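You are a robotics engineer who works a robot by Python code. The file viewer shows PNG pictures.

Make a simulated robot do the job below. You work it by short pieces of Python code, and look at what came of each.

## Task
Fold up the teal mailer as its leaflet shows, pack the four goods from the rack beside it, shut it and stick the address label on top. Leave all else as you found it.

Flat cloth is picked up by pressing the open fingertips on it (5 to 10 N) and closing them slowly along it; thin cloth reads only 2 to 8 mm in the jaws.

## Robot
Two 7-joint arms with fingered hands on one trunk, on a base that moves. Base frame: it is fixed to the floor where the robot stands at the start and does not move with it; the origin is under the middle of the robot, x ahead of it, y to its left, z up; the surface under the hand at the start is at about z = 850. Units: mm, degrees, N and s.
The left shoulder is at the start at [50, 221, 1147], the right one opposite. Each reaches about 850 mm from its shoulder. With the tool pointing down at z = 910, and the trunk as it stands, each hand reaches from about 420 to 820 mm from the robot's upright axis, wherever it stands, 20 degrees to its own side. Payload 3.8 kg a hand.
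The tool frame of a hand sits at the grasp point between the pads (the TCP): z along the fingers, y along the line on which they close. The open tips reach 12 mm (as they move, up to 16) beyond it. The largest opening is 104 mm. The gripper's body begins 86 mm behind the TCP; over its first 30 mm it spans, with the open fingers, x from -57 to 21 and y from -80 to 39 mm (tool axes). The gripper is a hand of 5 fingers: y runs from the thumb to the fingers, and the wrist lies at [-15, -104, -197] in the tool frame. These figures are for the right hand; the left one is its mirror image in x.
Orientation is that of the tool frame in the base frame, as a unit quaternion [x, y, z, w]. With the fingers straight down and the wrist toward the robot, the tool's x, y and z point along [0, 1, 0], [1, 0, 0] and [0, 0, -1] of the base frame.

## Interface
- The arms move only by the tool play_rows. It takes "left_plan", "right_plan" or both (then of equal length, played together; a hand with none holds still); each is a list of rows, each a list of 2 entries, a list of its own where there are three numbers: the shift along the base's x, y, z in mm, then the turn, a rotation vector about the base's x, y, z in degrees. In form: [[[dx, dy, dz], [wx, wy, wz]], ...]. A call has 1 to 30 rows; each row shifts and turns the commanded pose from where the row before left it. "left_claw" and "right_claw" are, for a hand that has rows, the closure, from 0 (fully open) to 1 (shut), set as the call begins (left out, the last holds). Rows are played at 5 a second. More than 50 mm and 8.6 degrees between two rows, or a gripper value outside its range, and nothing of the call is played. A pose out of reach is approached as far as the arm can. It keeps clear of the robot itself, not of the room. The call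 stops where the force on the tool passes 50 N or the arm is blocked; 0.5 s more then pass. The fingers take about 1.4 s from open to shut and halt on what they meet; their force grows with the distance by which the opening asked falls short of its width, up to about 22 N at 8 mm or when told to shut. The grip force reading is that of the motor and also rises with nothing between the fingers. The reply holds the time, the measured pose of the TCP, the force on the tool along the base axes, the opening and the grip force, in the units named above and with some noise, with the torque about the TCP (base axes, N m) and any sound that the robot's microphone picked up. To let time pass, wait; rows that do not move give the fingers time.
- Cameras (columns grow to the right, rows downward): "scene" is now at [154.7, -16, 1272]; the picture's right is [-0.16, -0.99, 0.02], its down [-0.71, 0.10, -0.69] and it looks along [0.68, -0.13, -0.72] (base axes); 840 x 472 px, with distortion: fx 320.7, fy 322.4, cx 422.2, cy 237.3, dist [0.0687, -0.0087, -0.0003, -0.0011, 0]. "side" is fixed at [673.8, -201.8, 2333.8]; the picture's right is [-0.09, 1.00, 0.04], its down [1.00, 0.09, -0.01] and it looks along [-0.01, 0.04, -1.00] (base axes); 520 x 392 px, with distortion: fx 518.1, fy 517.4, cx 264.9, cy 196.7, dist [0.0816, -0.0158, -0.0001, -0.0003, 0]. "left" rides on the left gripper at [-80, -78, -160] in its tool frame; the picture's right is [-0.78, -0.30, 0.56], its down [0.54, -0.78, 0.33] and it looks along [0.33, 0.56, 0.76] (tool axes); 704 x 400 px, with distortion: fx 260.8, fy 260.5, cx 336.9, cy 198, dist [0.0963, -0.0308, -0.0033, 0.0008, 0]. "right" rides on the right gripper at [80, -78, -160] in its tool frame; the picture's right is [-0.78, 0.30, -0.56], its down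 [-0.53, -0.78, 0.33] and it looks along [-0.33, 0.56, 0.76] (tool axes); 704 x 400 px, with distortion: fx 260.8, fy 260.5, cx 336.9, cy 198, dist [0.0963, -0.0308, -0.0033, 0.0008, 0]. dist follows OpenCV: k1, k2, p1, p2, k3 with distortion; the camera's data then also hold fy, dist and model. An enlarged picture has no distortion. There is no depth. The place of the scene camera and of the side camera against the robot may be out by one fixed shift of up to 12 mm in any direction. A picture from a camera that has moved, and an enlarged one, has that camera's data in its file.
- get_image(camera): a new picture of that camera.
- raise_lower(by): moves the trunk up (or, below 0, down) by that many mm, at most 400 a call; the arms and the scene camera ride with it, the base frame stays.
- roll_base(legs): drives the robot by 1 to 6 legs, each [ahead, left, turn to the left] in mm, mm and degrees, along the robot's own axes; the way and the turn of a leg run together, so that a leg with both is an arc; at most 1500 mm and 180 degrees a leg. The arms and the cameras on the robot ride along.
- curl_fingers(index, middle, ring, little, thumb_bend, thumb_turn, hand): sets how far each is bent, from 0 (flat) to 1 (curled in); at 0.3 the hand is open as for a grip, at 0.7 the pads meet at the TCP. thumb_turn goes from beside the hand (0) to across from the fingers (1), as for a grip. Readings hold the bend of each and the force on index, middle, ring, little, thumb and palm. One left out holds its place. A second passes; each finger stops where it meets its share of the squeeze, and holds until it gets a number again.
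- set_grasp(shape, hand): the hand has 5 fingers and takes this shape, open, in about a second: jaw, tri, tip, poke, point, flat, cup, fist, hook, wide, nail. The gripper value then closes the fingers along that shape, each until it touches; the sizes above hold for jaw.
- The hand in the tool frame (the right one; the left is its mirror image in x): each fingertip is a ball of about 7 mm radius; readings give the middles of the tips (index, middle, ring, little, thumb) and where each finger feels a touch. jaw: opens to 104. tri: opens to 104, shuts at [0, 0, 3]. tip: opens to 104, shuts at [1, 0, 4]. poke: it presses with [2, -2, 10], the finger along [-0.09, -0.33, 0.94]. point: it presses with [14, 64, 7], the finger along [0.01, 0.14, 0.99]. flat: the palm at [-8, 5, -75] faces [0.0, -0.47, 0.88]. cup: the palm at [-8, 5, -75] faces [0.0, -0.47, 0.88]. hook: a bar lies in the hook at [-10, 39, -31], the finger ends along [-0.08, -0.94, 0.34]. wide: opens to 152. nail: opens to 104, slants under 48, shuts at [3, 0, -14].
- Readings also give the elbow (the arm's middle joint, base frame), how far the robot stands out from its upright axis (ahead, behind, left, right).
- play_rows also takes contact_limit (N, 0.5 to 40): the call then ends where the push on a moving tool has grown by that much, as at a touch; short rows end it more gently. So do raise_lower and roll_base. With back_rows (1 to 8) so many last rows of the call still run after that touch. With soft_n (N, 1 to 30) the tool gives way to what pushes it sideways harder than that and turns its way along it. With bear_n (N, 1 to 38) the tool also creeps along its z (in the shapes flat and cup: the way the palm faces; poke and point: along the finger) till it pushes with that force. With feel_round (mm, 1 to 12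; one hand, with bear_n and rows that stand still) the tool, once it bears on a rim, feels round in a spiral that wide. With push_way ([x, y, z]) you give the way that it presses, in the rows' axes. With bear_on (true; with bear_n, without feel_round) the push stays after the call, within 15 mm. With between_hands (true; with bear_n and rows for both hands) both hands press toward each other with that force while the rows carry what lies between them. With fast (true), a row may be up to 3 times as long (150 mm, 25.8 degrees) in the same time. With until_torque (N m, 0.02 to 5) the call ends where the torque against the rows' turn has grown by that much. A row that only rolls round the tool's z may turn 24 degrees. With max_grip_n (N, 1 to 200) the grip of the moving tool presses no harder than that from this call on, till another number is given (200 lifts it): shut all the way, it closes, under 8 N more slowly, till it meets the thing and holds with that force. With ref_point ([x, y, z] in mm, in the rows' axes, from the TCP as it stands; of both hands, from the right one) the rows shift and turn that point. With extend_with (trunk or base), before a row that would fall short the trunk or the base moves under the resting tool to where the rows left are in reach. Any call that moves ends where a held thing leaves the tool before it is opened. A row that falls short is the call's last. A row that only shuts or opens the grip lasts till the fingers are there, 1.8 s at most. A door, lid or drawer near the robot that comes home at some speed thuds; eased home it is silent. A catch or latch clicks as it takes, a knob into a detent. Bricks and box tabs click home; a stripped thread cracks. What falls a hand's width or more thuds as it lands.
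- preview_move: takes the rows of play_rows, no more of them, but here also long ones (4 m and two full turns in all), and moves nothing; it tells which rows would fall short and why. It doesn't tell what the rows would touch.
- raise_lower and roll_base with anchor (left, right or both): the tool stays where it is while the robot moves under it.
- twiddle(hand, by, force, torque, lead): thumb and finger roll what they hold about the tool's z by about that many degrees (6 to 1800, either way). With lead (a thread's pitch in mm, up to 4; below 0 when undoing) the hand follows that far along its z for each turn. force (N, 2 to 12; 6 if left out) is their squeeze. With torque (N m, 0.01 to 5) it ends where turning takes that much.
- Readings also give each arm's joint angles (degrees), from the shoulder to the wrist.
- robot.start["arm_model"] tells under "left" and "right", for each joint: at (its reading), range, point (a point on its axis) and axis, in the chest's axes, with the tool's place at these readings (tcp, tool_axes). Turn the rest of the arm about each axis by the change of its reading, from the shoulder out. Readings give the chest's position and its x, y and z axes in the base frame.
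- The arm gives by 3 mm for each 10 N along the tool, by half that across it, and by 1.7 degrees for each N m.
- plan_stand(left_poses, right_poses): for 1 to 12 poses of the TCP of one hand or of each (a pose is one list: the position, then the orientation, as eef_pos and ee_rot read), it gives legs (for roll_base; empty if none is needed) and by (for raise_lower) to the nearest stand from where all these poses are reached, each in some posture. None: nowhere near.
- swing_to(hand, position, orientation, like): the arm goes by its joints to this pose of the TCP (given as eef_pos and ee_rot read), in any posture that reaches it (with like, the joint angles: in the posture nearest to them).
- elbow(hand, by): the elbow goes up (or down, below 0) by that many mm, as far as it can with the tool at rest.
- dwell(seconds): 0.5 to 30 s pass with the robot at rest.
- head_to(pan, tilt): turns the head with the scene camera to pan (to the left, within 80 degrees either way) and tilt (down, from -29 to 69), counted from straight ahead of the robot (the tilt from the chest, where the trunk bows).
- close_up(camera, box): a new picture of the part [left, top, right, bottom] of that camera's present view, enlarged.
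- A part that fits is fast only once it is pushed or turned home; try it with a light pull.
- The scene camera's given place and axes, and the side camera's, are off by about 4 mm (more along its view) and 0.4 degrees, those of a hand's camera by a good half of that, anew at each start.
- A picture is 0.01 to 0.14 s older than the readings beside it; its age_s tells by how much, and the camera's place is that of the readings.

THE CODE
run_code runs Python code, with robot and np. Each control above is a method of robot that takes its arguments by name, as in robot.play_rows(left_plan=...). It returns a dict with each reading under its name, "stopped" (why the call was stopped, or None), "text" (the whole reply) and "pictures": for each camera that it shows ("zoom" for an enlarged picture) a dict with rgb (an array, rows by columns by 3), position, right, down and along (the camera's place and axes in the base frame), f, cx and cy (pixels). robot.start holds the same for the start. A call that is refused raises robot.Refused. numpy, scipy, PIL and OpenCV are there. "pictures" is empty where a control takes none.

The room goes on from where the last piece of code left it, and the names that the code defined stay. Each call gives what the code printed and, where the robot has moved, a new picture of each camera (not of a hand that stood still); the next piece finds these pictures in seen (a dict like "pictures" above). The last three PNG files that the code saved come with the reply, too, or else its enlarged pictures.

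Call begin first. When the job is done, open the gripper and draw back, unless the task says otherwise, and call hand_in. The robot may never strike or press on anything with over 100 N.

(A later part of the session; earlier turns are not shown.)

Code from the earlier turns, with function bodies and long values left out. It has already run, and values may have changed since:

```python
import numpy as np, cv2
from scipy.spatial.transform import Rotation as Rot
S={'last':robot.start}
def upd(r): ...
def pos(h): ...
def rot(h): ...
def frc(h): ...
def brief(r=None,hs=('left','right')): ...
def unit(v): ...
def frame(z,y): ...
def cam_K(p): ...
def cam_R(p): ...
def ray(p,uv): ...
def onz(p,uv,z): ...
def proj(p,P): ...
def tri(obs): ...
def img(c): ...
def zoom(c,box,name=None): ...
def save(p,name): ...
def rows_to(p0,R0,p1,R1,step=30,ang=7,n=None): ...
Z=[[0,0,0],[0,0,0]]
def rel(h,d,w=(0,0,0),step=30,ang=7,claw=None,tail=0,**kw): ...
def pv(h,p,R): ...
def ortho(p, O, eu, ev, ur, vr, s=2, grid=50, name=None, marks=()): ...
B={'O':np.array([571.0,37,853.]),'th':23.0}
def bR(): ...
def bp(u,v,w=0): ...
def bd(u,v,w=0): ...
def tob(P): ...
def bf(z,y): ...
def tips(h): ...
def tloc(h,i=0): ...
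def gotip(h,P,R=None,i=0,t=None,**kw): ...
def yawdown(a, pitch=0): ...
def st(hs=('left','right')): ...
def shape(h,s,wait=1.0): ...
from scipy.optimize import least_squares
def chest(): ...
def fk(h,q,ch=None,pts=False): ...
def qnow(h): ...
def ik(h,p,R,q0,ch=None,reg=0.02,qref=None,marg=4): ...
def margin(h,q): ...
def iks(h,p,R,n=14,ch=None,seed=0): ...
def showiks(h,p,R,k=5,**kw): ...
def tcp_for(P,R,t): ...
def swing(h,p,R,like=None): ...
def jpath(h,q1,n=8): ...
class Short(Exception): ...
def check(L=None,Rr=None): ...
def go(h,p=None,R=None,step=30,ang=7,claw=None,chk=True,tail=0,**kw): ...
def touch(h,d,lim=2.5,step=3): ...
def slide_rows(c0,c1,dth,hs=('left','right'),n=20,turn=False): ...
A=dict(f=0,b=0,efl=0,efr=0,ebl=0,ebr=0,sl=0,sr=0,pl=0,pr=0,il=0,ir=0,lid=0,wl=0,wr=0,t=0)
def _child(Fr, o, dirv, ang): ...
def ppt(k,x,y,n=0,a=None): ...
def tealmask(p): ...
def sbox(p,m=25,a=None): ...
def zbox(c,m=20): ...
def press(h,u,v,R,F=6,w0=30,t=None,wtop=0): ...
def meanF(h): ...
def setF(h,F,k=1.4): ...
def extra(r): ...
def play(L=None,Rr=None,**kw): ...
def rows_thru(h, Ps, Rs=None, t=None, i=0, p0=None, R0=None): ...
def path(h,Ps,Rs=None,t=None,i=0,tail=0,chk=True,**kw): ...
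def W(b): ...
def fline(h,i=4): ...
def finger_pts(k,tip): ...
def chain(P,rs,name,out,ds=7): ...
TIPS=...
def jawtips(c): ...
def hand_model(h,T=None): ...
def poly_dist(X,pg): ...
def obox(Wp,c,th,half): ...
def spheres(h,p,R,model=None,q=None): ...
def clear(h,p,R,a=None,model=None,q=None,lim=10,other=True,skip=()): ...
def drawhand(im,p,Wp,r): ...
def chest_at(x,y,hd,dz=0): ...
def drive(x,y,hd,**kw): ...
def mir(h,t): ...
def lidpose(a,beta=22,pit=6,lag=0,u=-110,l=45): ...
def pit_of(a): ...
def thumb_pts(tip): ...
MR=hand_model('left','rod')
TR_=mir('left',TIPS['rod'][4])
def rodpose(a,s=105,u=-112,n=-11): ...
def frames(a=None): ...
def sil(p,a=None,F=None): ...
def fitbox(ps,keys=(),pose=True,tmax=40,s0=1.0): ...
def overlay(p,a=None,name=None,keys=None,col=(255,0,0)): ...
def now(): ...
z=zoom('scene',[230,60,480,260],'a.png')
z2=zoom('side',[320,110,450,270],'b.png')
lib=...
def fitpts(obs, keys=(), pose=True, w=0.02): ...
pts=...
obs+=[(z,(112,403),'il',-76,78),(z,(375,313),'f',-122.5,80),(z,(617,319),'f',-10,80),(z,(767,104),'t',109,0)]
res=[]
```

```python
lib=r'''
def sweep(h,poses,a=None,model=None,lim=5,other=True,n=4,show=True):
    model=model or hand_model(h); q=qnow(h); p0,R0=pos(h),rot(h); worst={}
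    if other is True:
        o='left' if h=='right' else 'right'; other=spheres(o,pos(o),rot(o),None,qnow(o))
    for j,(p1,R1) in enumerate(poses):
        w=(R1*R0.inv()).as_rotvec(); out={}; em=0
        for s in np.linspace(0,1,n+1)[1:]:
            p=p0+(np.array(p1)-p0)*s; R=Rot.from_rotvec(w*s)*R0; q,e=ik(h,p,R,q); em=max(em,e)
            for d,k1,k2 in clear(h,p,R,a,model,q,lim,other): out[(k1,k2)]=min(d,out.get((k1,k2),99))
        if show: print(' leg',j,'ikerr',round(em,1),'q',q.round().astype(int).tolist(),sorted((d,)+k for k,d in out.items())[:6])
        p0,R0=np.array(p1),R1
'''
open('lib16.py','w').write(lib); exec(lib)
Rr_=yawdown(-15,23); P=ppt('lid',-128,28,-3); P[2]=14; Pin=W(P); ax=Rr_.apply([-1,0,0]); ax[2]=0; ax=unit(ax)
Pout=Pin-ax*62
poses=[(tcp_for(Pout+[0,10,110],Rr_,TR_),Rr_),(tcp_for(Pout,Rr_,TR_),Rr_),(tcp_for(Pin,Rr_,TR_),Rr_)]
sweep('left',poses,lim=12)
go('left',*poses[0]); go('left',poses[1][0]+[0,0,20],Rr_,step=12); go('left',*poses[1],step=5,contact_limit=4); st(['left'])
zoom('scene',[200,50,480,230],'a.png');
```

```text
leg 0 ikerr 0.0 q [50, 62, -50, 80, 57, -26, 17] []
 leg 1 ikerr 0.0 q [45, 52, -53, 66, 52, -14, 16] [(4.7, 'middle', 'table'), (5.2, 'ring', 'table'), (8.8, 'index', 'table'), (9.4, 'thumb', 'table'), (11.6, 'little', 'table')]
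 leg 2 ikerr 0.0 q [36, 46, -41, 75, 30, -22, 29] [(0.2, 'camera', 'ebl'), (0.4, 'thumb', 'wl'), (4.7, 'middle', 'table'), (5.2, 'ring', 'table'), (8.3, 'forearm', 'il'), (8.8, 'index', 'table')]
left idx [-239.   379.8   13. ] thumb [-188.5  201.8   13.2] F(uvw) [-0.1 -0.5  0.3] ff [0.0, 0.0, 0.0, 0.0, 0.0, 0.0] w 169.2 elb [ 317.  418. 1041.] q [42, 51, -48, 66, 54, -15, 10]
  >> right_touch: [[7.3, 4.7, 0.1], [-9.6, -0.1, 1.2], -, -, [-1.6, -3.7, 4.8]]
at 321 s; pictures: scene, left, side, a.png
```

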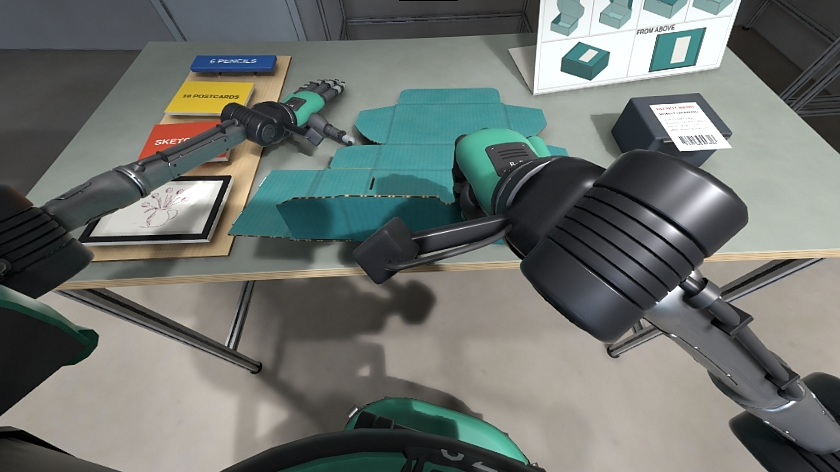

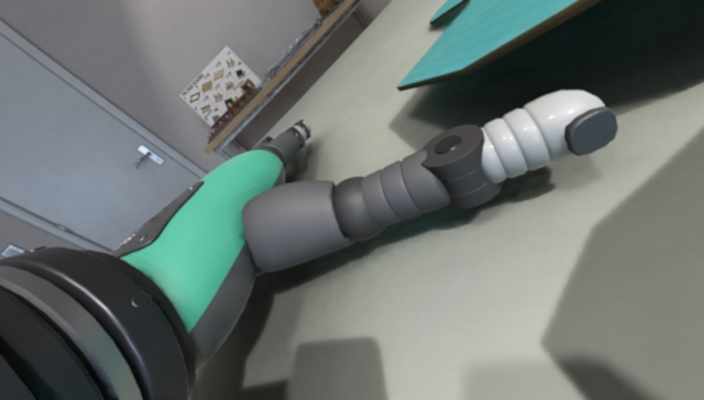

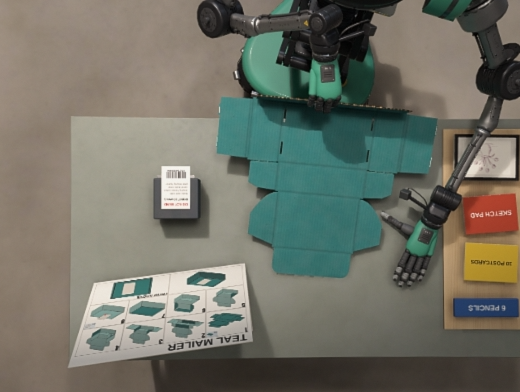

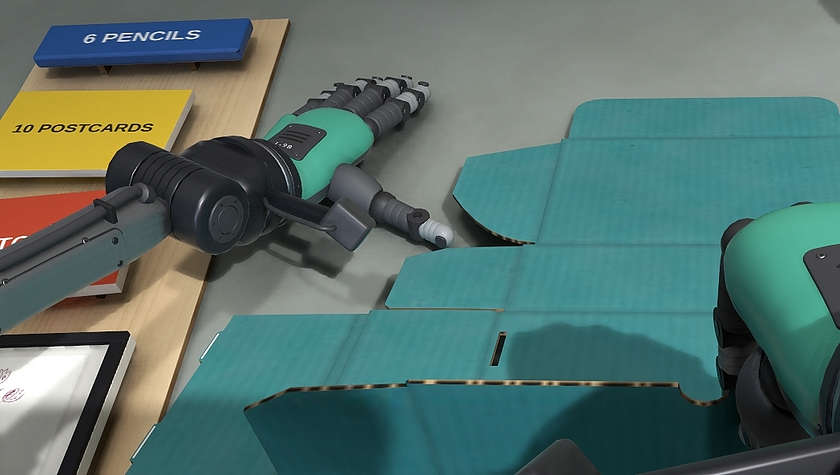

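```python
go('left',*poses[2],step=4,contact_limit=3); st(['left'])
zoom('scene',[200,50,480,230],'a.png'); save(img('left'),'b.png')
```

```text
left idx [-178.1  365.4   12.4] thumb [-126.7  187.7   15.1] F(uvw) [0.5 0.4 0.2] ff [0.0, 0.0, 0.1, 0.0, 0.2, 0.0] w 169.2 elb [ 307.  398. 1008.] q [35, 44, -37, 74, 32, -24, 24]
  >> right_touch: [[6.7, 2.9, 1.1], [-10.3, 0.6, 0.6], -, -, [-1.0, -3.2, 4.8]]
at 325 s; pictures: scene, left, side, a.png, b.png
```

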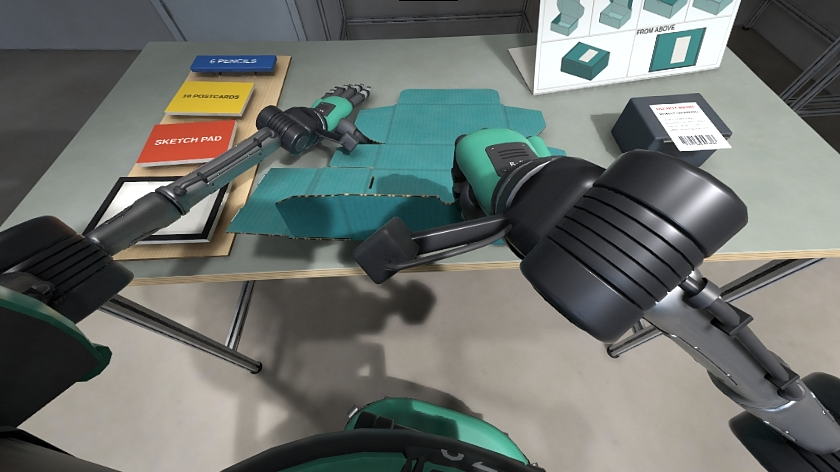

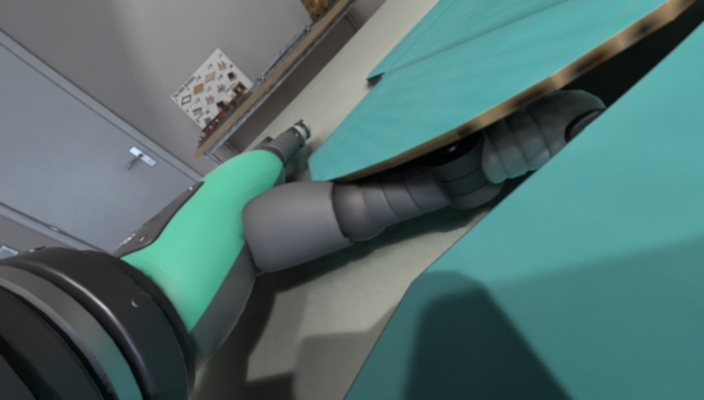

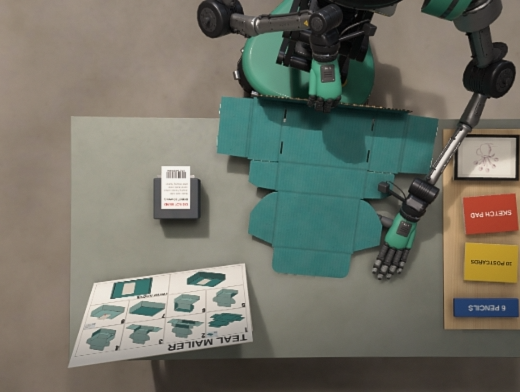

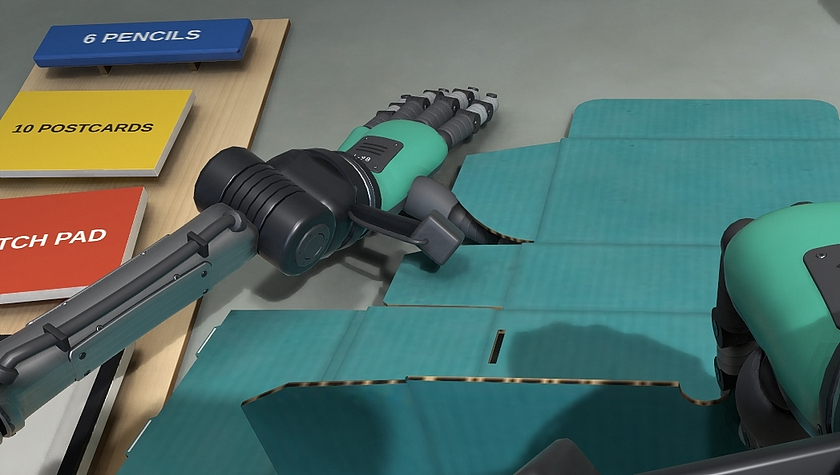

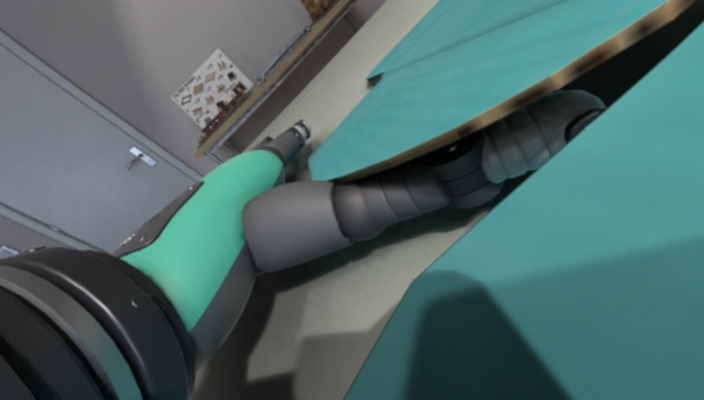

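```python
print(pos('right'))
tgt=np.array([386,-8,921.])
go('right',tgt,rot('right'),step=6,contact_limit=4); st()
play(None,[Z]*6,right_claw=0.55)
rel('right',[10,0,65]); 
go('right',[500,-150,1030],yawdown(35,8),claw=0.95)
A.update(tilt=-3,dw=8,b=5,lid=0,f=88,roll=0,wl=5,sl=0)
z=zbox('scene',30); z2=zbox('side',30); fitbox([z,z2],['tilt','dw','b','lid','roll']); im=overlay(z,name='a.png'); st()
```

```text
[ 407.7   -7.3 1013.4]
left idx [-178.3  365.1   12.6] thumb [-128.6  186.2   14. ] F(uvw) [-0.1 -0.  -1.5] ff [0.1, 0.0, 0.0, 0.0, 0.6, 0.0] w 170.8 elb [ 307.  398. 1008.] q [35, 44, -37, 74, 32, -24, 24]
right idx [ 13.9 -85.1  65.6] thumb [ 23.2 -96.7  62.8] F(uvw) [1.1 1.  0.3] ff [5.1, 1.6, 0.0, 0.0, 6.6, 0.0] w 0.0 elb [ 136. -336.  949.] q [29, 30, -68, 142, -8, -88, 53]
  >> left_touch: [-, -, -, -, [-52.1, -27.5, -99.5]] / right_touch: [[6.4, 2.4, 2.8], [-8.9, -0.8, 1.7], -, -, [-0.5, -3.3, 4.6]]
fit [456.8   9.7 853. ] -0.7 {'tilt': -4.9, 'dw': 15.7, 'b': 1.6, 'lid': -0.0, 'roll': 2.0} 21516 2s
left idx [-180.7  384.    12.2] thumb [-128.2  207.5   20.6] F(uvw) [ 0.3  0.2 -0.2] ff [0.1, 0.0, 0.0, 0.0, 0.5, 0.0] w 168.5 elb [ 307.  398. 1008.] q [35, 44, -37, 74, 32, -24, 24]
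right idx [148.8  48.  173.6] thumb [165.7  35.3 172.1] F(uvw) [-0.2  1.   0.3] ff [0.1, 0.1, 0.0, 0.1, 0.0, 0.0] w 5.8 elb [ 181. -397. 1025.] q [45, 38, -28, 122, 60, -82, 7]
  >> left_touch: [-, -, -, -, [-107.9, -41.9, -101.6]]
at 336 s; pictures: scene, right, side, a.png
```

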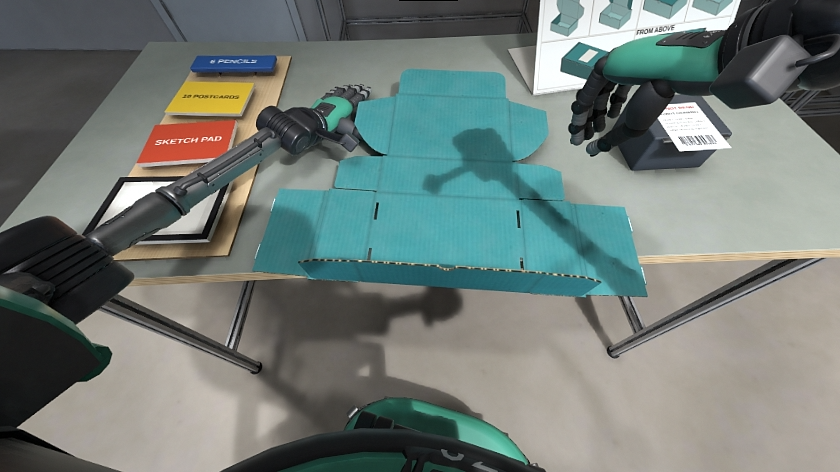

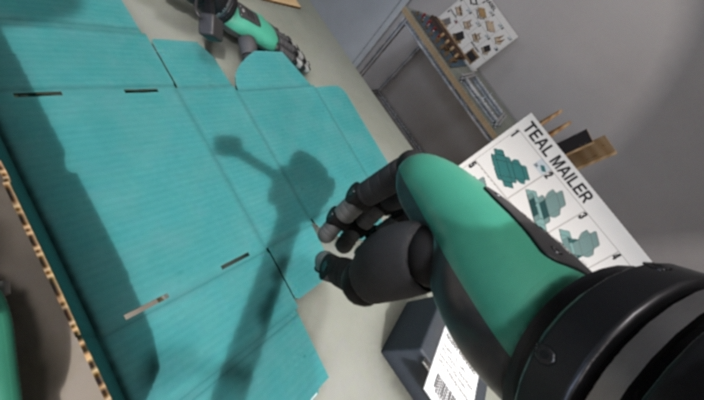

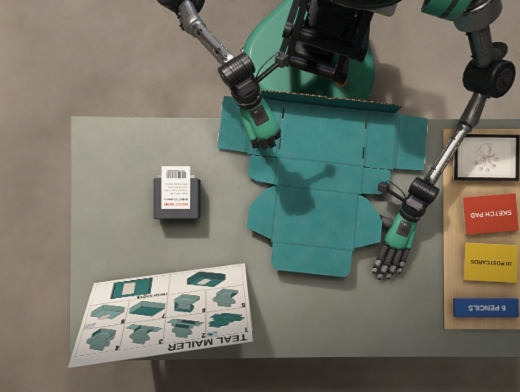

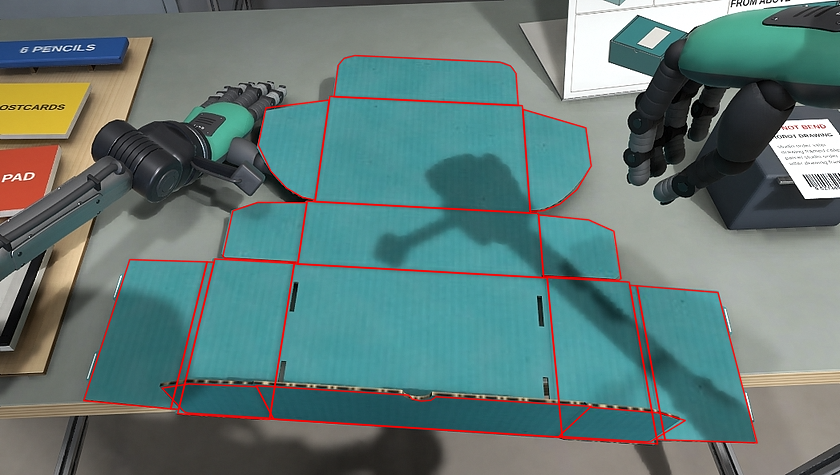

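```python
TS=np.array([0,0,3.5])
Rh=yawdown(30,3)
gotip('right',bp(15,35,100),Rh,t=TS)
gotip('right',bp(15,35,30),Rh,t=TS,step=15)
r=rel('right',[0,0,-28],step=2,contact_limit=6); st()
setF('right',13); st()
A.update(tilt=0,dw=0,roll=0,b=12,wl=5)
z=zbox('scene',30); z2=zbox('side',30); fitbox([z,z2],['b','lid']); im=overlay(z,name='a.png')
```

```text
stopped: stopped in row 13 (right hand): the force on the tool changed by as much as was asked; the comm
left idx [-181.  385.   11.] thumb [-129.6  209.    17.3] F(uvw) [-0.8  0.8 -1.1] ff [0.0, 0.0, 0.0, 0.1, 1.3, 0.1] w 168.5 elb [ 305.  395. 1008.] q [35, 44, -36, 74, 31, -24, 24]
right idx [ 5.4 40.5 13.3] thumb [19.8 27.6 13.4] F(uvw) [-0.2  0.4  3.1] ff [0.0, 0.1, 0.1, 0.0, 3.6, 0.1] w 4.9 elb [ 195. -314.  969.] q [39, 22, -56, 113, 26, -73, 23]
  >> left_touch: [-, -, -, -, [-108.3, -42.3, -99.0]] / right_touch: [-, -, -, -, [2.9, -13.2, 11.8]]
left idx [-181.4  384.7   11.2] thumb [-129.9  207.4   15. ] F(uvw) [-0.1  0.4 -2.1] ff [0.0, 0.0, 0.1, 0.0, 2.3, 0.0] w 169.9 elb [ 308.  397. 1006.] q [34, 44, -36, 74, 30, -24, 24]
right idx [ 5.3 41.5  8.5] thumb [19.8 28.5  8.5] F(uvw) [ 0.3 -0.4 12.7] ff [0.1, 0.1, 0.0, 0.0, 12.2, 0.0] w 5.2 elb [ 195. -315.  967.] q [39, 22, -56, 112, 26, -73, 23]
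  >> left_mean force: [-0.02, 0.18, -2.15] / left_touch: [-, -, -, -, [-108.1, -43.9, -98.9]] / right_mean force: [-0.6, -0.02, 11.19] / right_touch: [-, -, -, -, [3.6, -13.1, 12.3]]
fit [451.9  11.1 853. ] 0.2 {'b': 11.5, 'lid': 0.6} 22699 1s
at 345 s; pictures: scene, right, side, a.png
```

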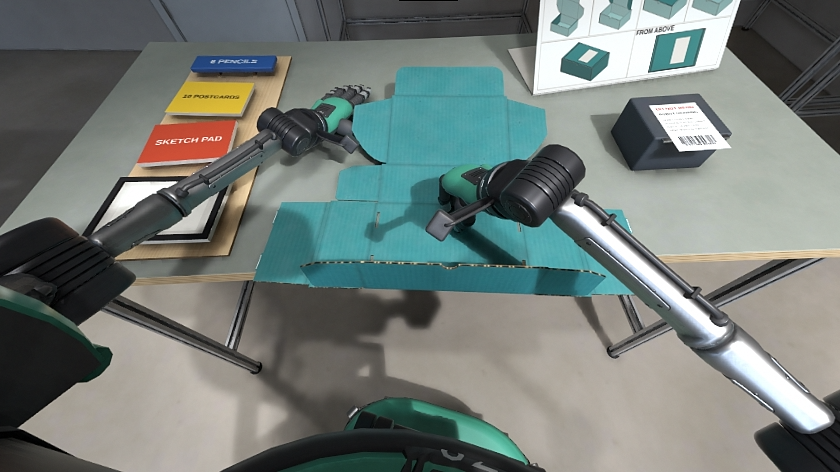

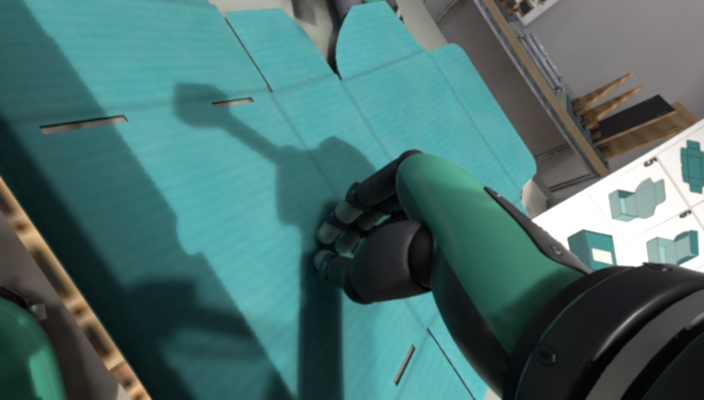

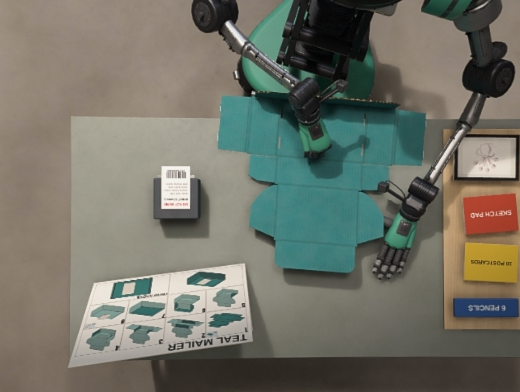

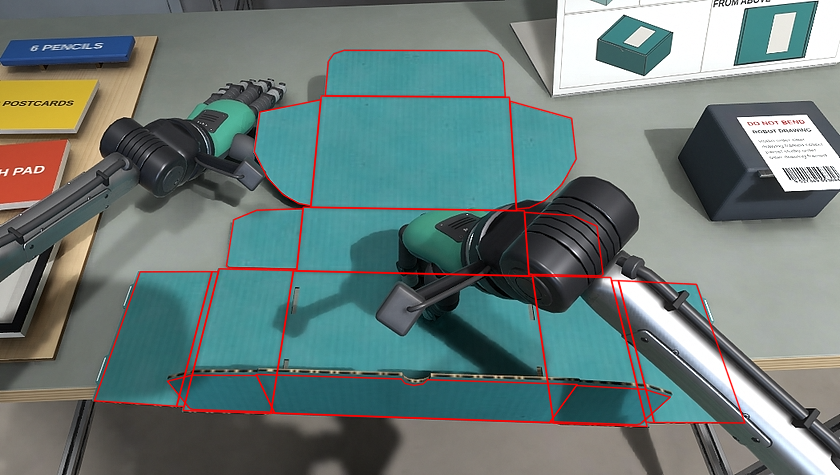

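```python
A['b']=12;A['lid']=0
def rodpose(a,s=None,u=None,n=-11):
    pit=float(np.interp(a,[10,30,80,120],[23,28,34,52])); yaw=float(np.interp(a,[12,40,80],[-14,0,2])); rl=float(np.interp(a,[12,30,80],[0,6,0]))
    s=float(np.interp(a,[12,50],[128,106])) if s is None else s; u=float(np.interp(a,[12,40],[-128,-116])) if u is None else u
    R=Rot.from_rotvec(bd(0,-1,0)*rl,degrees=True)*yawdown(yaw,pit); return tcp_for(W(ppt('b',u,s,n,{'b':a})),R,TR_),R
q=qnow('left')
for a in (14,20,30,45,60,80,90):
    p,R=rodpose(a); q,e=ik('left',p,R,q); print(a,q.round().astype(int).tolist(),round(e,1),clear('left',p,R,{'b':a},MR,q,lim=8),clear('right',pos('right'),rot('right'),{'b':a},other=False,lim=10)[4:])
```

```text
14 [29, 43, -31, 79, 23, -26, 29] 0.0 [(-0.9, 'thumb', 'wl'), (7.9, 'thumb', 'lid')] [(4.5, 'index', 'table'), (4.6, 'middle', 'table'), (5.9, 'ring', 'base'), (8.9, 'ring', 'table')]
20 [24, 42, -24, 84, 17, -28, 35] 0.0 [(1.4, 'thumb', 'wl'), (5.8, 'thumb', 'lid')] [(4.5, 'index', 'table'), (4.6, 'middle', 'table'), (5.9, 'ring', 'base'), (8.9, 'ring', 'table')]
30 [16, 38, -16, 92, 7, -32, 42] 0.0 [(1.0, 'thumb', 'wl'), (2.7, 'thumb', 'lid')] [(4.5, 'index', 'table'), (4.6, 'middle', 'table'), (5.9, 'ring', 'base'), (8.9, 'ring', 'table')]
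45 [9, 35, -10, 103, -3, -41, 46] 0.0 [(0.6, 'thumb', 'wl'), (0.7, 'thumb', 'lid')] [(4.5, 'index', 'table'), (4.6, 'middle', 'table'), (5.9, 'ring', 'base'), (8.9, 'ring', 'table')]
60 [4, 36, -7, 111, -6, -44, 47] 0.0 [(0.6, 'thumb', 'wl'), (0.7, 'thumb', 'lid')] [(4.5, 'index', 'table'), (4.6, 'middle', 'table'), (5.9, 'ring', 'base'), (8.9, 'ring', 'table')]
80 [-3, 36, -3, 121, -11, -48, 48] 0.0 [(0.6, 'thumb', 'wl'), (0.7, 'thumb', 'lid')] [(4.0, 'thumb', 'table'), (4.5, 'index', 'table'), (4.6, 'middle', 'table'), (5.9, 'ring', 'base'), (6.5, 'little', 'b'), (7.7, 'middle', 'b'), (8.6, 'ring', 'lid'), (8.9, 'ring', 'table'), (9.1, 'little', 'lid'), (9.9, 'palm', 'lid')]
90 [-8, 33, -1, 124, -17, -44, 50] 0.0 [(0.6, 'thumb', 'wl'), (0.7, 'thumb', 'lid')] [(-4.5, 'little', 'b'), (-0.2, 'middle', 'b'), (0.2, 'middle', 'lid'), (1.0, 'thumb', 'base'), (1.5, 'index', 'base'), (1.6, 'middle', 'base'), (4.0, 'thumb', 'table'), (4.5, 'index', 'table'), (4.6, 'middle', 'table'), (5.1, 'palm', 'b'), (5.9, 'ring', 'base'), (8.9, 'ring', 'table')]
at 345 s; pictures: none, as the robot has not moved
```

```python
lib=r'''
def poses_rows(h,poses,step=40,ang=8):
    p,R=pos(h),rot(h); rows=[]
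    for p1,R1 in poses:
        rows+=rows_to(p,R,p1,R1,step,ang); p,R=np.array(p1,float),R1
    return rows
def follow(h,poses,tail=0,chk=True,step=40,ang=8,**kw):
    rows=poses_rows(h,poses,step,ang)+[Z]*tail; a=(rows,None) if h=='left' else (None,rows)
    if chk: check(*a)
    return play(*a,**kw)
def fl(h,i=4):
    T=tob(tips(h)[i]); r=S['last']; return '%s tip %s ff %s F %s'%(h[0],T.round(0).tolist(),r[h+'_finger forces'],(meanF(h)@bR()).round(1).tolist())
'''
open('lib17.py','w').write(lib); exec(lib)
for a0 in range(15,75,15):
    r=follow('left',[rodpose(a) for a in np.arange(a0+1.5,a0+15.1,1.5)],tail=3); print(a0+15,fl('left'),'|',fl('right'))
    if r['stopped']: break
A['b']=72
upd(robot.head_to(pan=15,tilt=40))
z=zbox('scene',30); z2=zbox('side',30); fitbox([z,z2],['b','lid']); im=overlay(z,name='a.png'); overlay(z2,name='b.png');
```

```text
30 l tip [-121.0, 193.0, 44.0] ff [0.1, 0.1, 0.0, 0.1, 3.0, 0.1] F [-0.1, 2.3, -2.4] | r tip [21.0, 31.0, 9.0] ff [0.0, 0.0, 0.0, 0.0, 11.4, 0.0] F [-0.7, -1.9, 12.2]
45 l tip [-114.0, 167.0, 68.0] ff [0.1, 0.0, 0.0, 0.0, 3.0, 0.1] F [-0.1, 3.1, -1.8] | r tip [22.0, 29.0, 9.0] ff [0.0, 0.0, 0.0, 0.0, 12.7, 0.0] F [-0.3, -3.6, 11.6]
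60 l tip [-115.0, 146.0, 86.0] ff [0.0, 0.1, 0.0, 0.1, 2.6, 0.1] F [-0.1, 1.8, -2.1] | r tip [21.0, 31.0, 9.0] ff [0.0, 0.0, 0.1, 0.1, 11.6, 0.0] F [-0.1, -2.4, 12.3]
75 l tip [-116.0, 123.0, 101.0] ff [0.0, 0.0, 0.0, 0.1, 2.2, 0.1] F [-0.2, 1.9, -0.7] | r tip [21.0, 31.0, 9.0] ff [0.0, 0.0, 0.1, 0.0, 11.8, 0.1] F [-0.7, -1.7, 11.1]
fit [448.7  10.8 853. ] 2.2 {'b': 72.3, 'lid': 1.7} 21362 1s
at 359 s; pictures: scene, left, side, a.png, b.png
```

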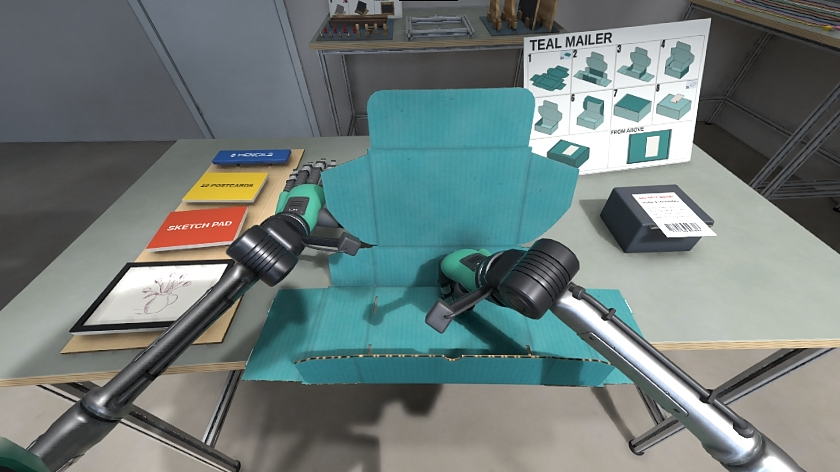

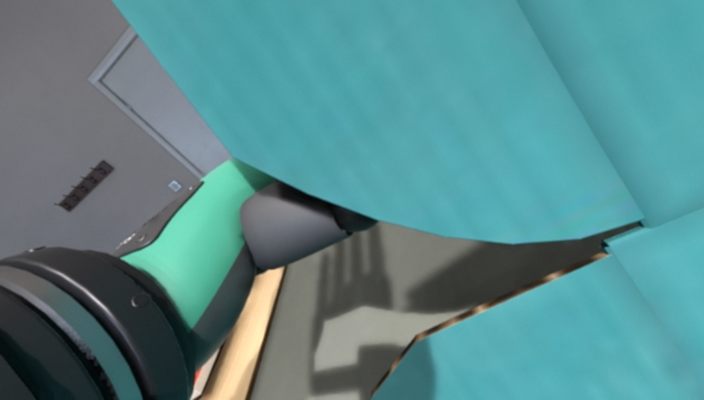

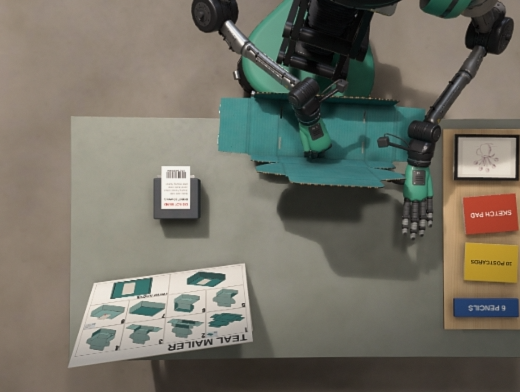

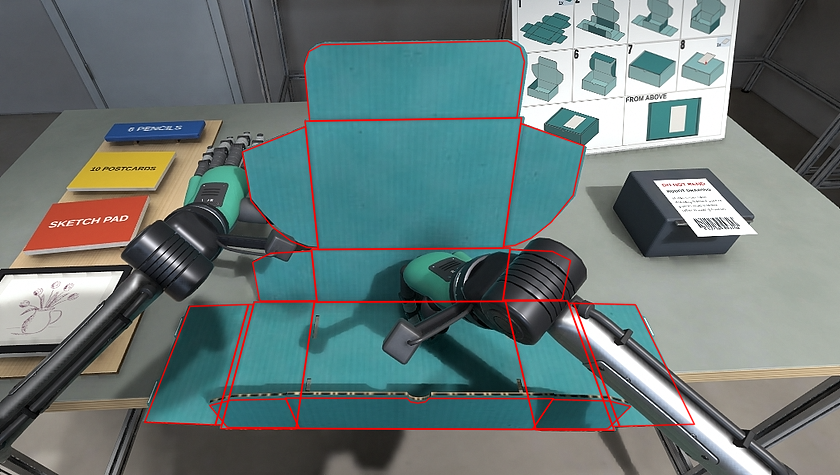

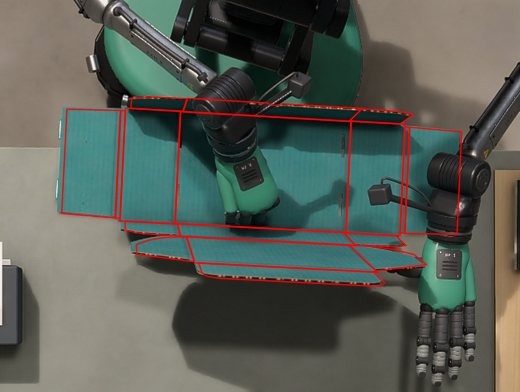

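```python
MS=hand_model('right'); TT=tloc('right',4); res=[]
for yaw in (0,20,45,70):
  for pit in (5,15,25):
    for rl in (0,15,30):
      R=Rot.from_rotvec(bd(1,0,0)*rl,degrees=True)*yawdown(yaw,pit) if yaw else yawdown(0,pit+rl/3)
      lowest=(R.apply(MS[0])[:,2]-MS[1]); k=lowest.argmin(); tl=MS[0][k]
      for v in (30,20,10,0,-10,-20):
        p=tcp_for(bp(0,v,MS[1][k]),R,tl)
        c=[x for x in clear('right',p,R,{'b':118,'f':89},MS,other=False,lim=3) if x[2] not in ('base','table')]
        if not c:
            q,e=ik('right',p,R,qnow('right')); res.append((v,yaw,pit,rl,str(MS[2][k]),round(e,1),q.round().astype(int).tolist())); break
for r_ in sorted(res,key=lambda x:-x[0])[:12]: print(r_)
```

```text
(-10, 0, 5, 30, 'thumb', np.float64(0.0), [25, 18, -64, 123, -16, -83, 54])
(-10, 0, 15, 0, 'thumb', np.float64(0.0), [25, 18, -64, 123, -16, -83, 54])
(-10, 0, 15, 15, 'thumb', np.float64(0.0), [23, 19, -66, 123, -22, -79, 56])
(-10, 20, 5, 15, 'thumb', np.float64(0.0), [24, 26, -62, 126, -7, -66, 38])
(-20, 0, 5, 15, 'thumb', np.float64(0.0), [27, 17, -64, 123, -10, -87, 53])
(-20, 20, 15, 0, 'thumb', np.float64(0.0), [24, 26, -60, 127, 1, -68, 37])
(-20, 45, 5, 15, 'thumb', np.float64(0.0), [32, 33, -63, 126, 18, -55, 14])
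(-20, 70, 5, 15, 'thumb', np.float64(0.0), [40, 34, -63, 120, 48, -53, -19])
(-20, 70, 15, 15, 'thumb', np.float64(0.0), [37, 39, -62, 120, 57, -40, -30])
at 359 s; pictures: none, as the robot has not moved
```

```python
follow('left',[rodpose(a,s=106,u=-116) for a in np.arange(72,39,-4)],tail=2); print(fl('left'))
rel('right',[0,0,22],step=8)
Rh=yawdown(5,15)
gotip('right',bp(0,-8,22),Rh,t=TT,step=12)
r=rel('right',[0,0,-22],step=2,contact_limit=5)
setF('right',16); print(fl('right'))
A['b']=44
z=zbox('scene',30); z2=zbox('side',30); fitbox([z,z2],['b','lid'])
r=follow('left',[rodpose(a,s=106,u=-116) for a in np.arange(45,76,3)],tail=3); print(75,fl('left'),'|',fl('right'))
for a0 in (75,88):
    r=follow('left',[rodpose(a,s=106,u=-116) for a in np.linspace(a0,a0+13,9)[1:]],tail=3); print(a0+13,fl('left'),'|',fl('right'))
A['b']=98
z=zbox('scene',30); z2=zbox('side',30); fitbox([z,z2],['b','lid']); im=overlay(z,name='a.png'); overlay(z2,name='b.png');
```

```text
l tip [-117.0, 168.0, 63.0] ff [0.0, 0.0, 0.1, 0.1, 0.3, 0.0] F [0.0, 0.2, -0.4]
stopped: stopped in row 10 (right hand): the force on the tool changed by as much as was asked; the comm
r tip [-0.0, -8.0, 9.0] ff [0.0, 0.0, 0.0, 0.0, 14.6, 0.1] F [2.2, -2.5, 14.4]
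fit [447.8   9.9 853. ] 2.6 {'b': 46.7, 'lid': -6.6} 16670 1s
75 l tip [-116.0, 122.0, 99.0] ff [0.0, 0.1, 0.0, 0.0, 1.9, 0.0] F [0.2, 1.7, -0.7] | r tip [-1.0, -7.0, 11.0] ff [0.0, 0.0, 0.0, 0.0, 16.1, 0.1] F [2.5, -0.7, 15.6]
88 l tip [-118.0, 95.0, 112.0] ff [0.1, 0.0, 0.0, 0.1, 3.0, 0.0] F [-0.2, 1.6, -0.6] | r tip [-2.0, -8.0, 10.0] ff [0.0, 0.0, 0.0, 0.1, 15.3, 0.0] F [2.1, -0.6, 15.6]
101 l tip [-115.0, 73.0, 103.0] ff [0.0, 0.0, 0.0, 0.0, 1.7, 0.0] F [-0.2, 1.8, -0.3] | r tip [-2.0, -7.0, 10.0] ff [0.0, 0.0, 0.0, 0.0, 16.6, 0.0] F [2.8, -1.8, 15.4]
fit [448.4   9.2 853. ] 2.6 {'b': 105.7, 'lid': -2.4} 18977 1s
at 379 s; pictures: scene, right, left, side, a.png, b.png
```

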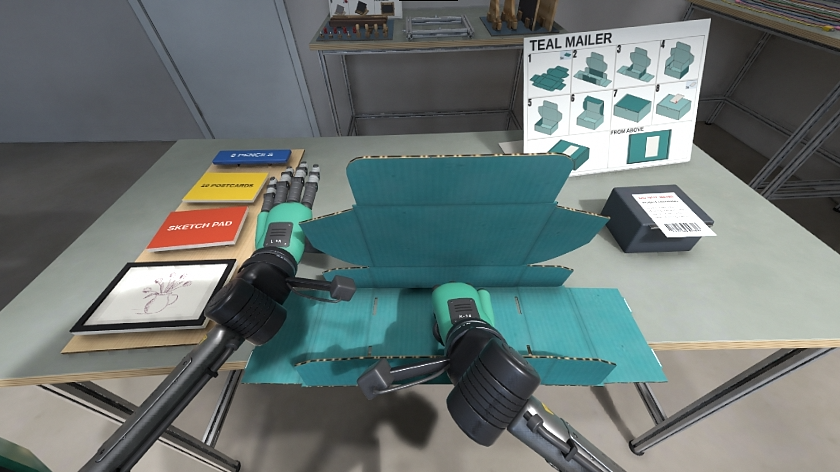

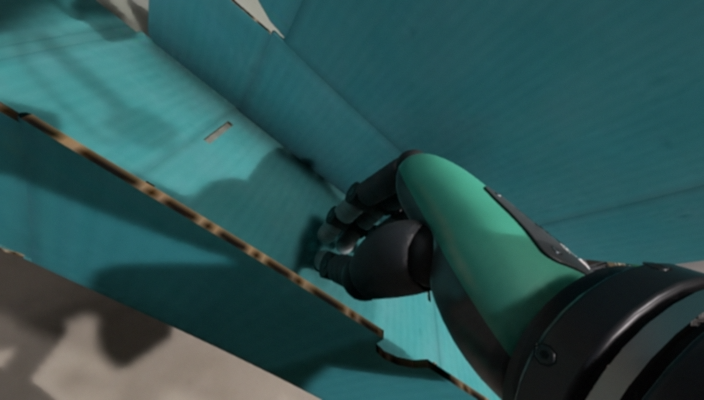

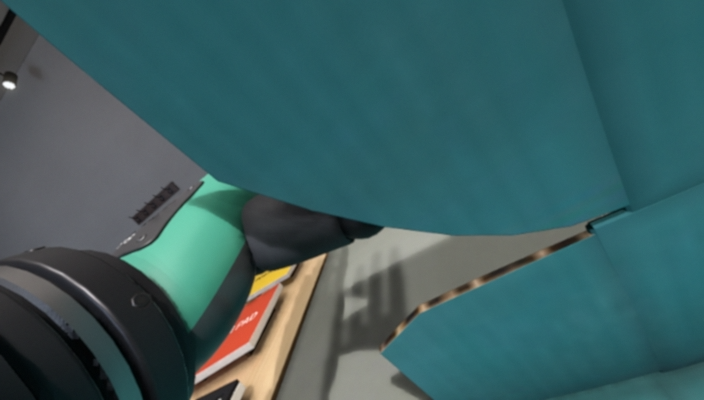

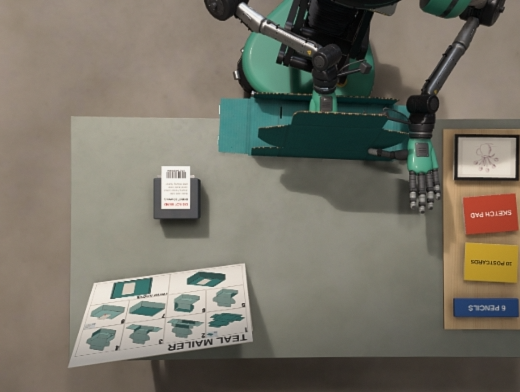

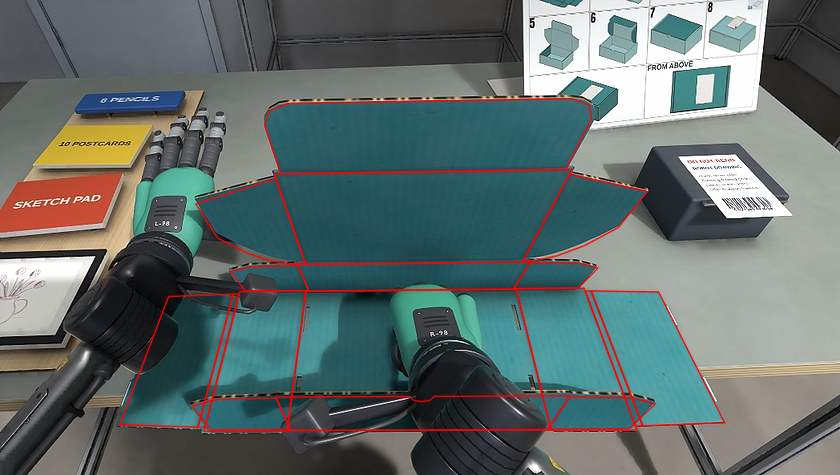

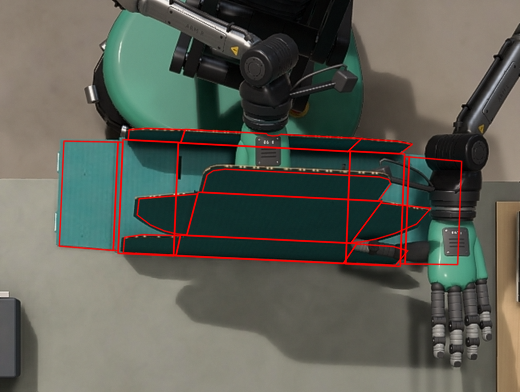

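```python
r=follow('left',[rodpose(a,s=106,u=-116) for a in np.linspace(101,115,9)[1:]],tail=3); print(115,fl('left'),'|',fl('right'))
A['b']=116
z=zbox('scene',30); z2=zbox('side',30); fitbox([z,z2],['b','lid'],pose=False); im=overlay(z,name='a.png')
upd(robot.dwell(seconds=15)); print(fl('left'))
for a0 in (115,105,95,85):
    r=follow('left',[rodpose(a,s=106,u=-116) for a in np.linspace(a0,a0-10,5)[1:]],tail=3); print(a0-10,fl('left'))
A['b']=90;A['lid']=0
z=zbox('scene',30); z2=zbox('side',30); fitbox([z,z2],['b','lid']); im=overlay(z,name='b.png'); overlay(z2,name='c.png');
```

```text
115 l tip [-116.0, 44.0, 104.0] ff [0.0, 0.0, 0.0, 0.0, 1.6, 0.0] F [-0.2, 1.7, -0.0] | r tip [-1.0, -8.0, 9.0] ff [0.0, 0.1, 0.0, 0.1, 14.8, 0.1] F [2.3, -1.4, 15.0]
fit [448.4   9.2 853. ] 2.6 {'b': 125.1, 'lid': -9.2} 20431 0s
l tip [-115.0, 43.0, 112.0] ff [0.0, 0.1, 0.0, 0.2, 0.7, 0.1] F [0.0, 1.0, 0.4]
105 l tip [-114.0, 66.0, 108.0] ff [0.0, 0.0, 0.0, 0.0, 0.8, 0.1] F [-0.2, 0.6, -0.2]
95 l tip [-115.0, 82.0, 109.0] ff [0.0, 0.0, 0.0, 0.0, 0.3, 0.0] F [0.1, 0.6, 0.3]
85 l tip [-117.0, 102.0, 103.0] ff [0.0, 0.0, 0.0, 0.0, 0.0, 0.0] F [-0.1, 0.2, -0.1]
75 l tip [-116.0, 119.0, 100.0] ff [0.1, 0.0, 0.0, 0.0, 0.1, 0.0] F [-0.2, -0.1, -0.2]
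fit [447.5   9.4 853. ] 2.7 {'b': 91.0, 'lid': 1.2} 18449 1s
at 404 s; pictures: scene, left, side, a.png, b.png, c.png
```

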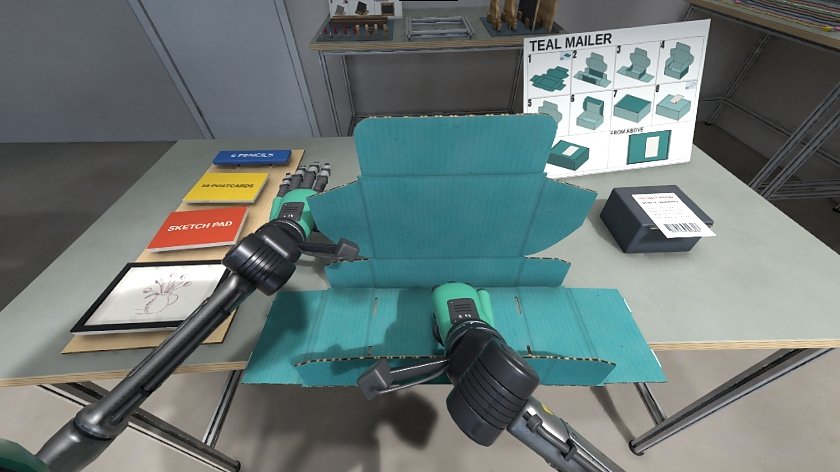

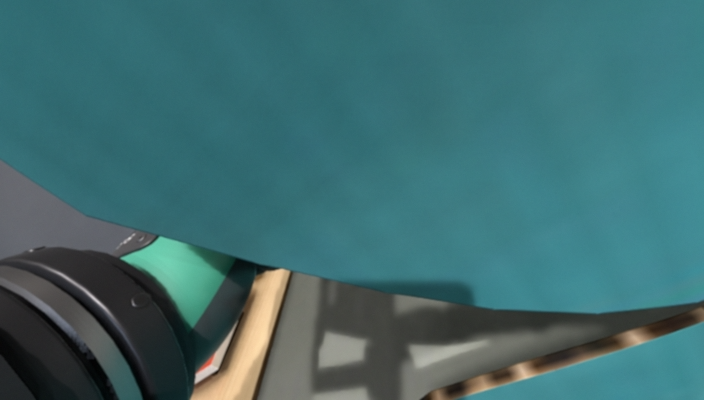

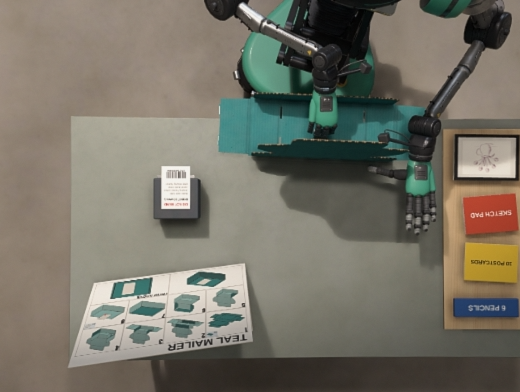

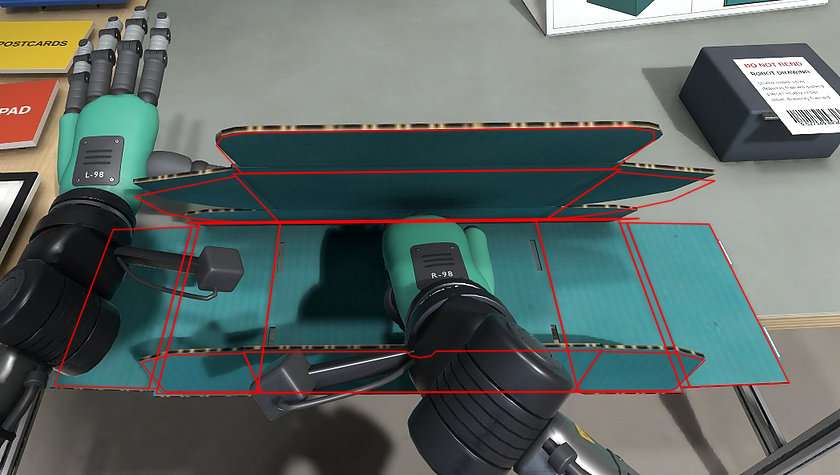

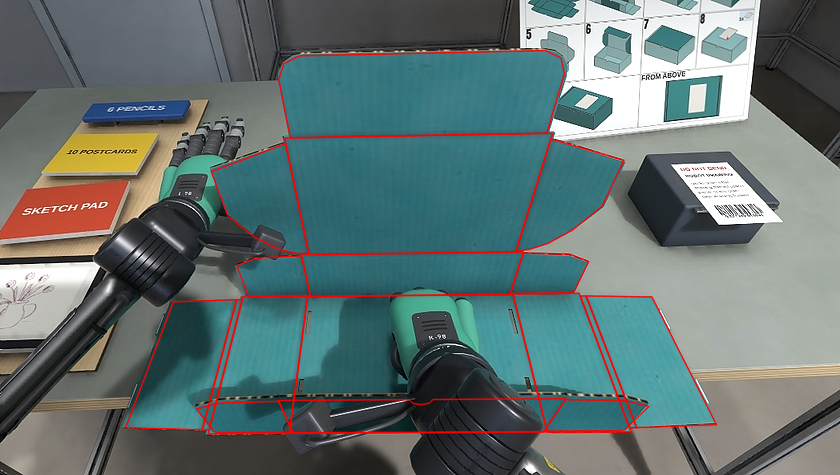

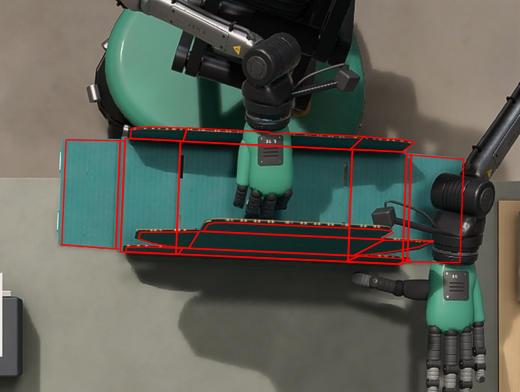

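```python
A.update(b=91,lid=1,f=89)
def earpose(h,k,a,s=35,e=52,n=-10.5,yaw=0,pit=30):
    R=yawdown(yaw,pit); return tcp_for(W(ppt(k,s,e,n,{k:a})),R,mir(h,TIPS['rod'][4])),R
q=qnow('left')
for a in (-15,0,30,60,90,116):
    p,R=earpose('left','ebl',a); q,e=ik('left',p,R,q); print(a,q.round().astype(int).tolist(),round(e,1),clear('left',p,R,{'ebl':max(a,0)},MR,q,lim=10))
p0,R0=earpose('left','ebl',-15)
sweep('left',[(p0+[0,0,60],R0),(p0,R0)],lim=8)
```

```text
-15 [-14, 39, 2, 114, -10, -37, 52] 0.0 []
0 [-17, 38, 4, 117, -10, -36, 53] 0.0 [(-0.0, 'thumb', 'ebl')]
30 [-23, 36, 6, 121, -13, -36, 53] 0.0 [(0.0, 'thumb', 'ebl')]
60 [-27, 33, 6, 125, -17, -37, 53] 0.0 [(0.0, 'thumb', 'ebl')]
90 [-26, 30, 3, 127, -21, -39, 53] 0.0 [(-0.0, 'thumb', 'ebl')]
116 [-23, 27, -1, 127, -24, -42, 52] 0.0 [(-0.0, 'thumb', 'ebl'), (5.3, 'wrist', 'efl')]
 leg 0 ikerr 0.0 q [-14, 44, 6, 122, -1, -45, 49] []
 leg 1 ikerr 0.0 q [-14, 38, 3, 114, -9, -36, 50] []
at 404 s; pictures: none, as the robot has not moved
```

```python
follow('left',[(p0+[0,0,60],R0),(p0,R0)],step=15)
def fold_ear(h,k,a0=0,amax=116,dw=3,back=70,**kw):
    o='right' if h=='left' else 'left'
    for aa in np.array_split(np.arange(a0,amax+.1,4),3):
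        r=follow(h,[earpose(h,k,a,**kw) for a in aa],tail=3); print(aa[-1],fl(h),'|',fl(o))
        if r['stopped']: return
    upd(robot.dwell(seconds=dw)); print(fl(h))
    follow(h,[earpose(h,k,a,**kw) for a in np.arange(amax-4,back-.1,-6)],tail=2); print(fl(h))
fold_ear('left','ebl',back=55)
A['ebl']=85
upd(robot.head_to(pan=15,tilt=50))
z=zbox('scene',30); z2=zbox('side',30); im=overlay(z,name='a.png'); overlay(z2,name='b.png');
```

```text
36.0 l tip [-172.0, 68.0, 39.0] ff [0.1, 0.0, 0.0, 0.0, 4.6, 0.0] F [-4.1, 6.0, 0.8] | r tip [-2.0, -10.0, 11.0] ff [0.1, 0.0, 0.0, 0.0, 17.0, 0.0] F [1.8, -4.2, 18.3]
76.0 l tip [-145.0, 29.0, 35.0] ff [0.0, 0.0, 0.1, 0.0, 0.6, 0.0] F [-1.0, -0.1, 0.1] | r tip [-2.0, -9.0, 11.0] ff [0.1, 0.1, 0.0, 0.0, 15.6, 0.0] F [2.7, -5.9, 15.6]
116.0 l tip [-107.0, 31.0, 41.0] ff [0.1, 0.0, 0.0, 0.0, 0.8, 0.1] F [-0.8, -0.2, -0.2] | r tip [-3.0, -8.0, 9.0] ff [0.1, 0.0, 0.0, 0.0, 15.2, 0.1] F [1.8, -3.9, 15.5]
l tip [-109.0, 26.0, 37.0] ff [0.0, 0.1, 0.1, 0.1, 0.6, 0.0] F [-0.5, -0.1, 0.0]
l tip [-160.0, 43.0, 35.0] ff [0.0, 0.1, 0.1, 0.0, 0.1, 0.0] F [0.2, -0.3, -0.1]
at 423 s; pictures: scene, right, left, side, a.png, b.png
```

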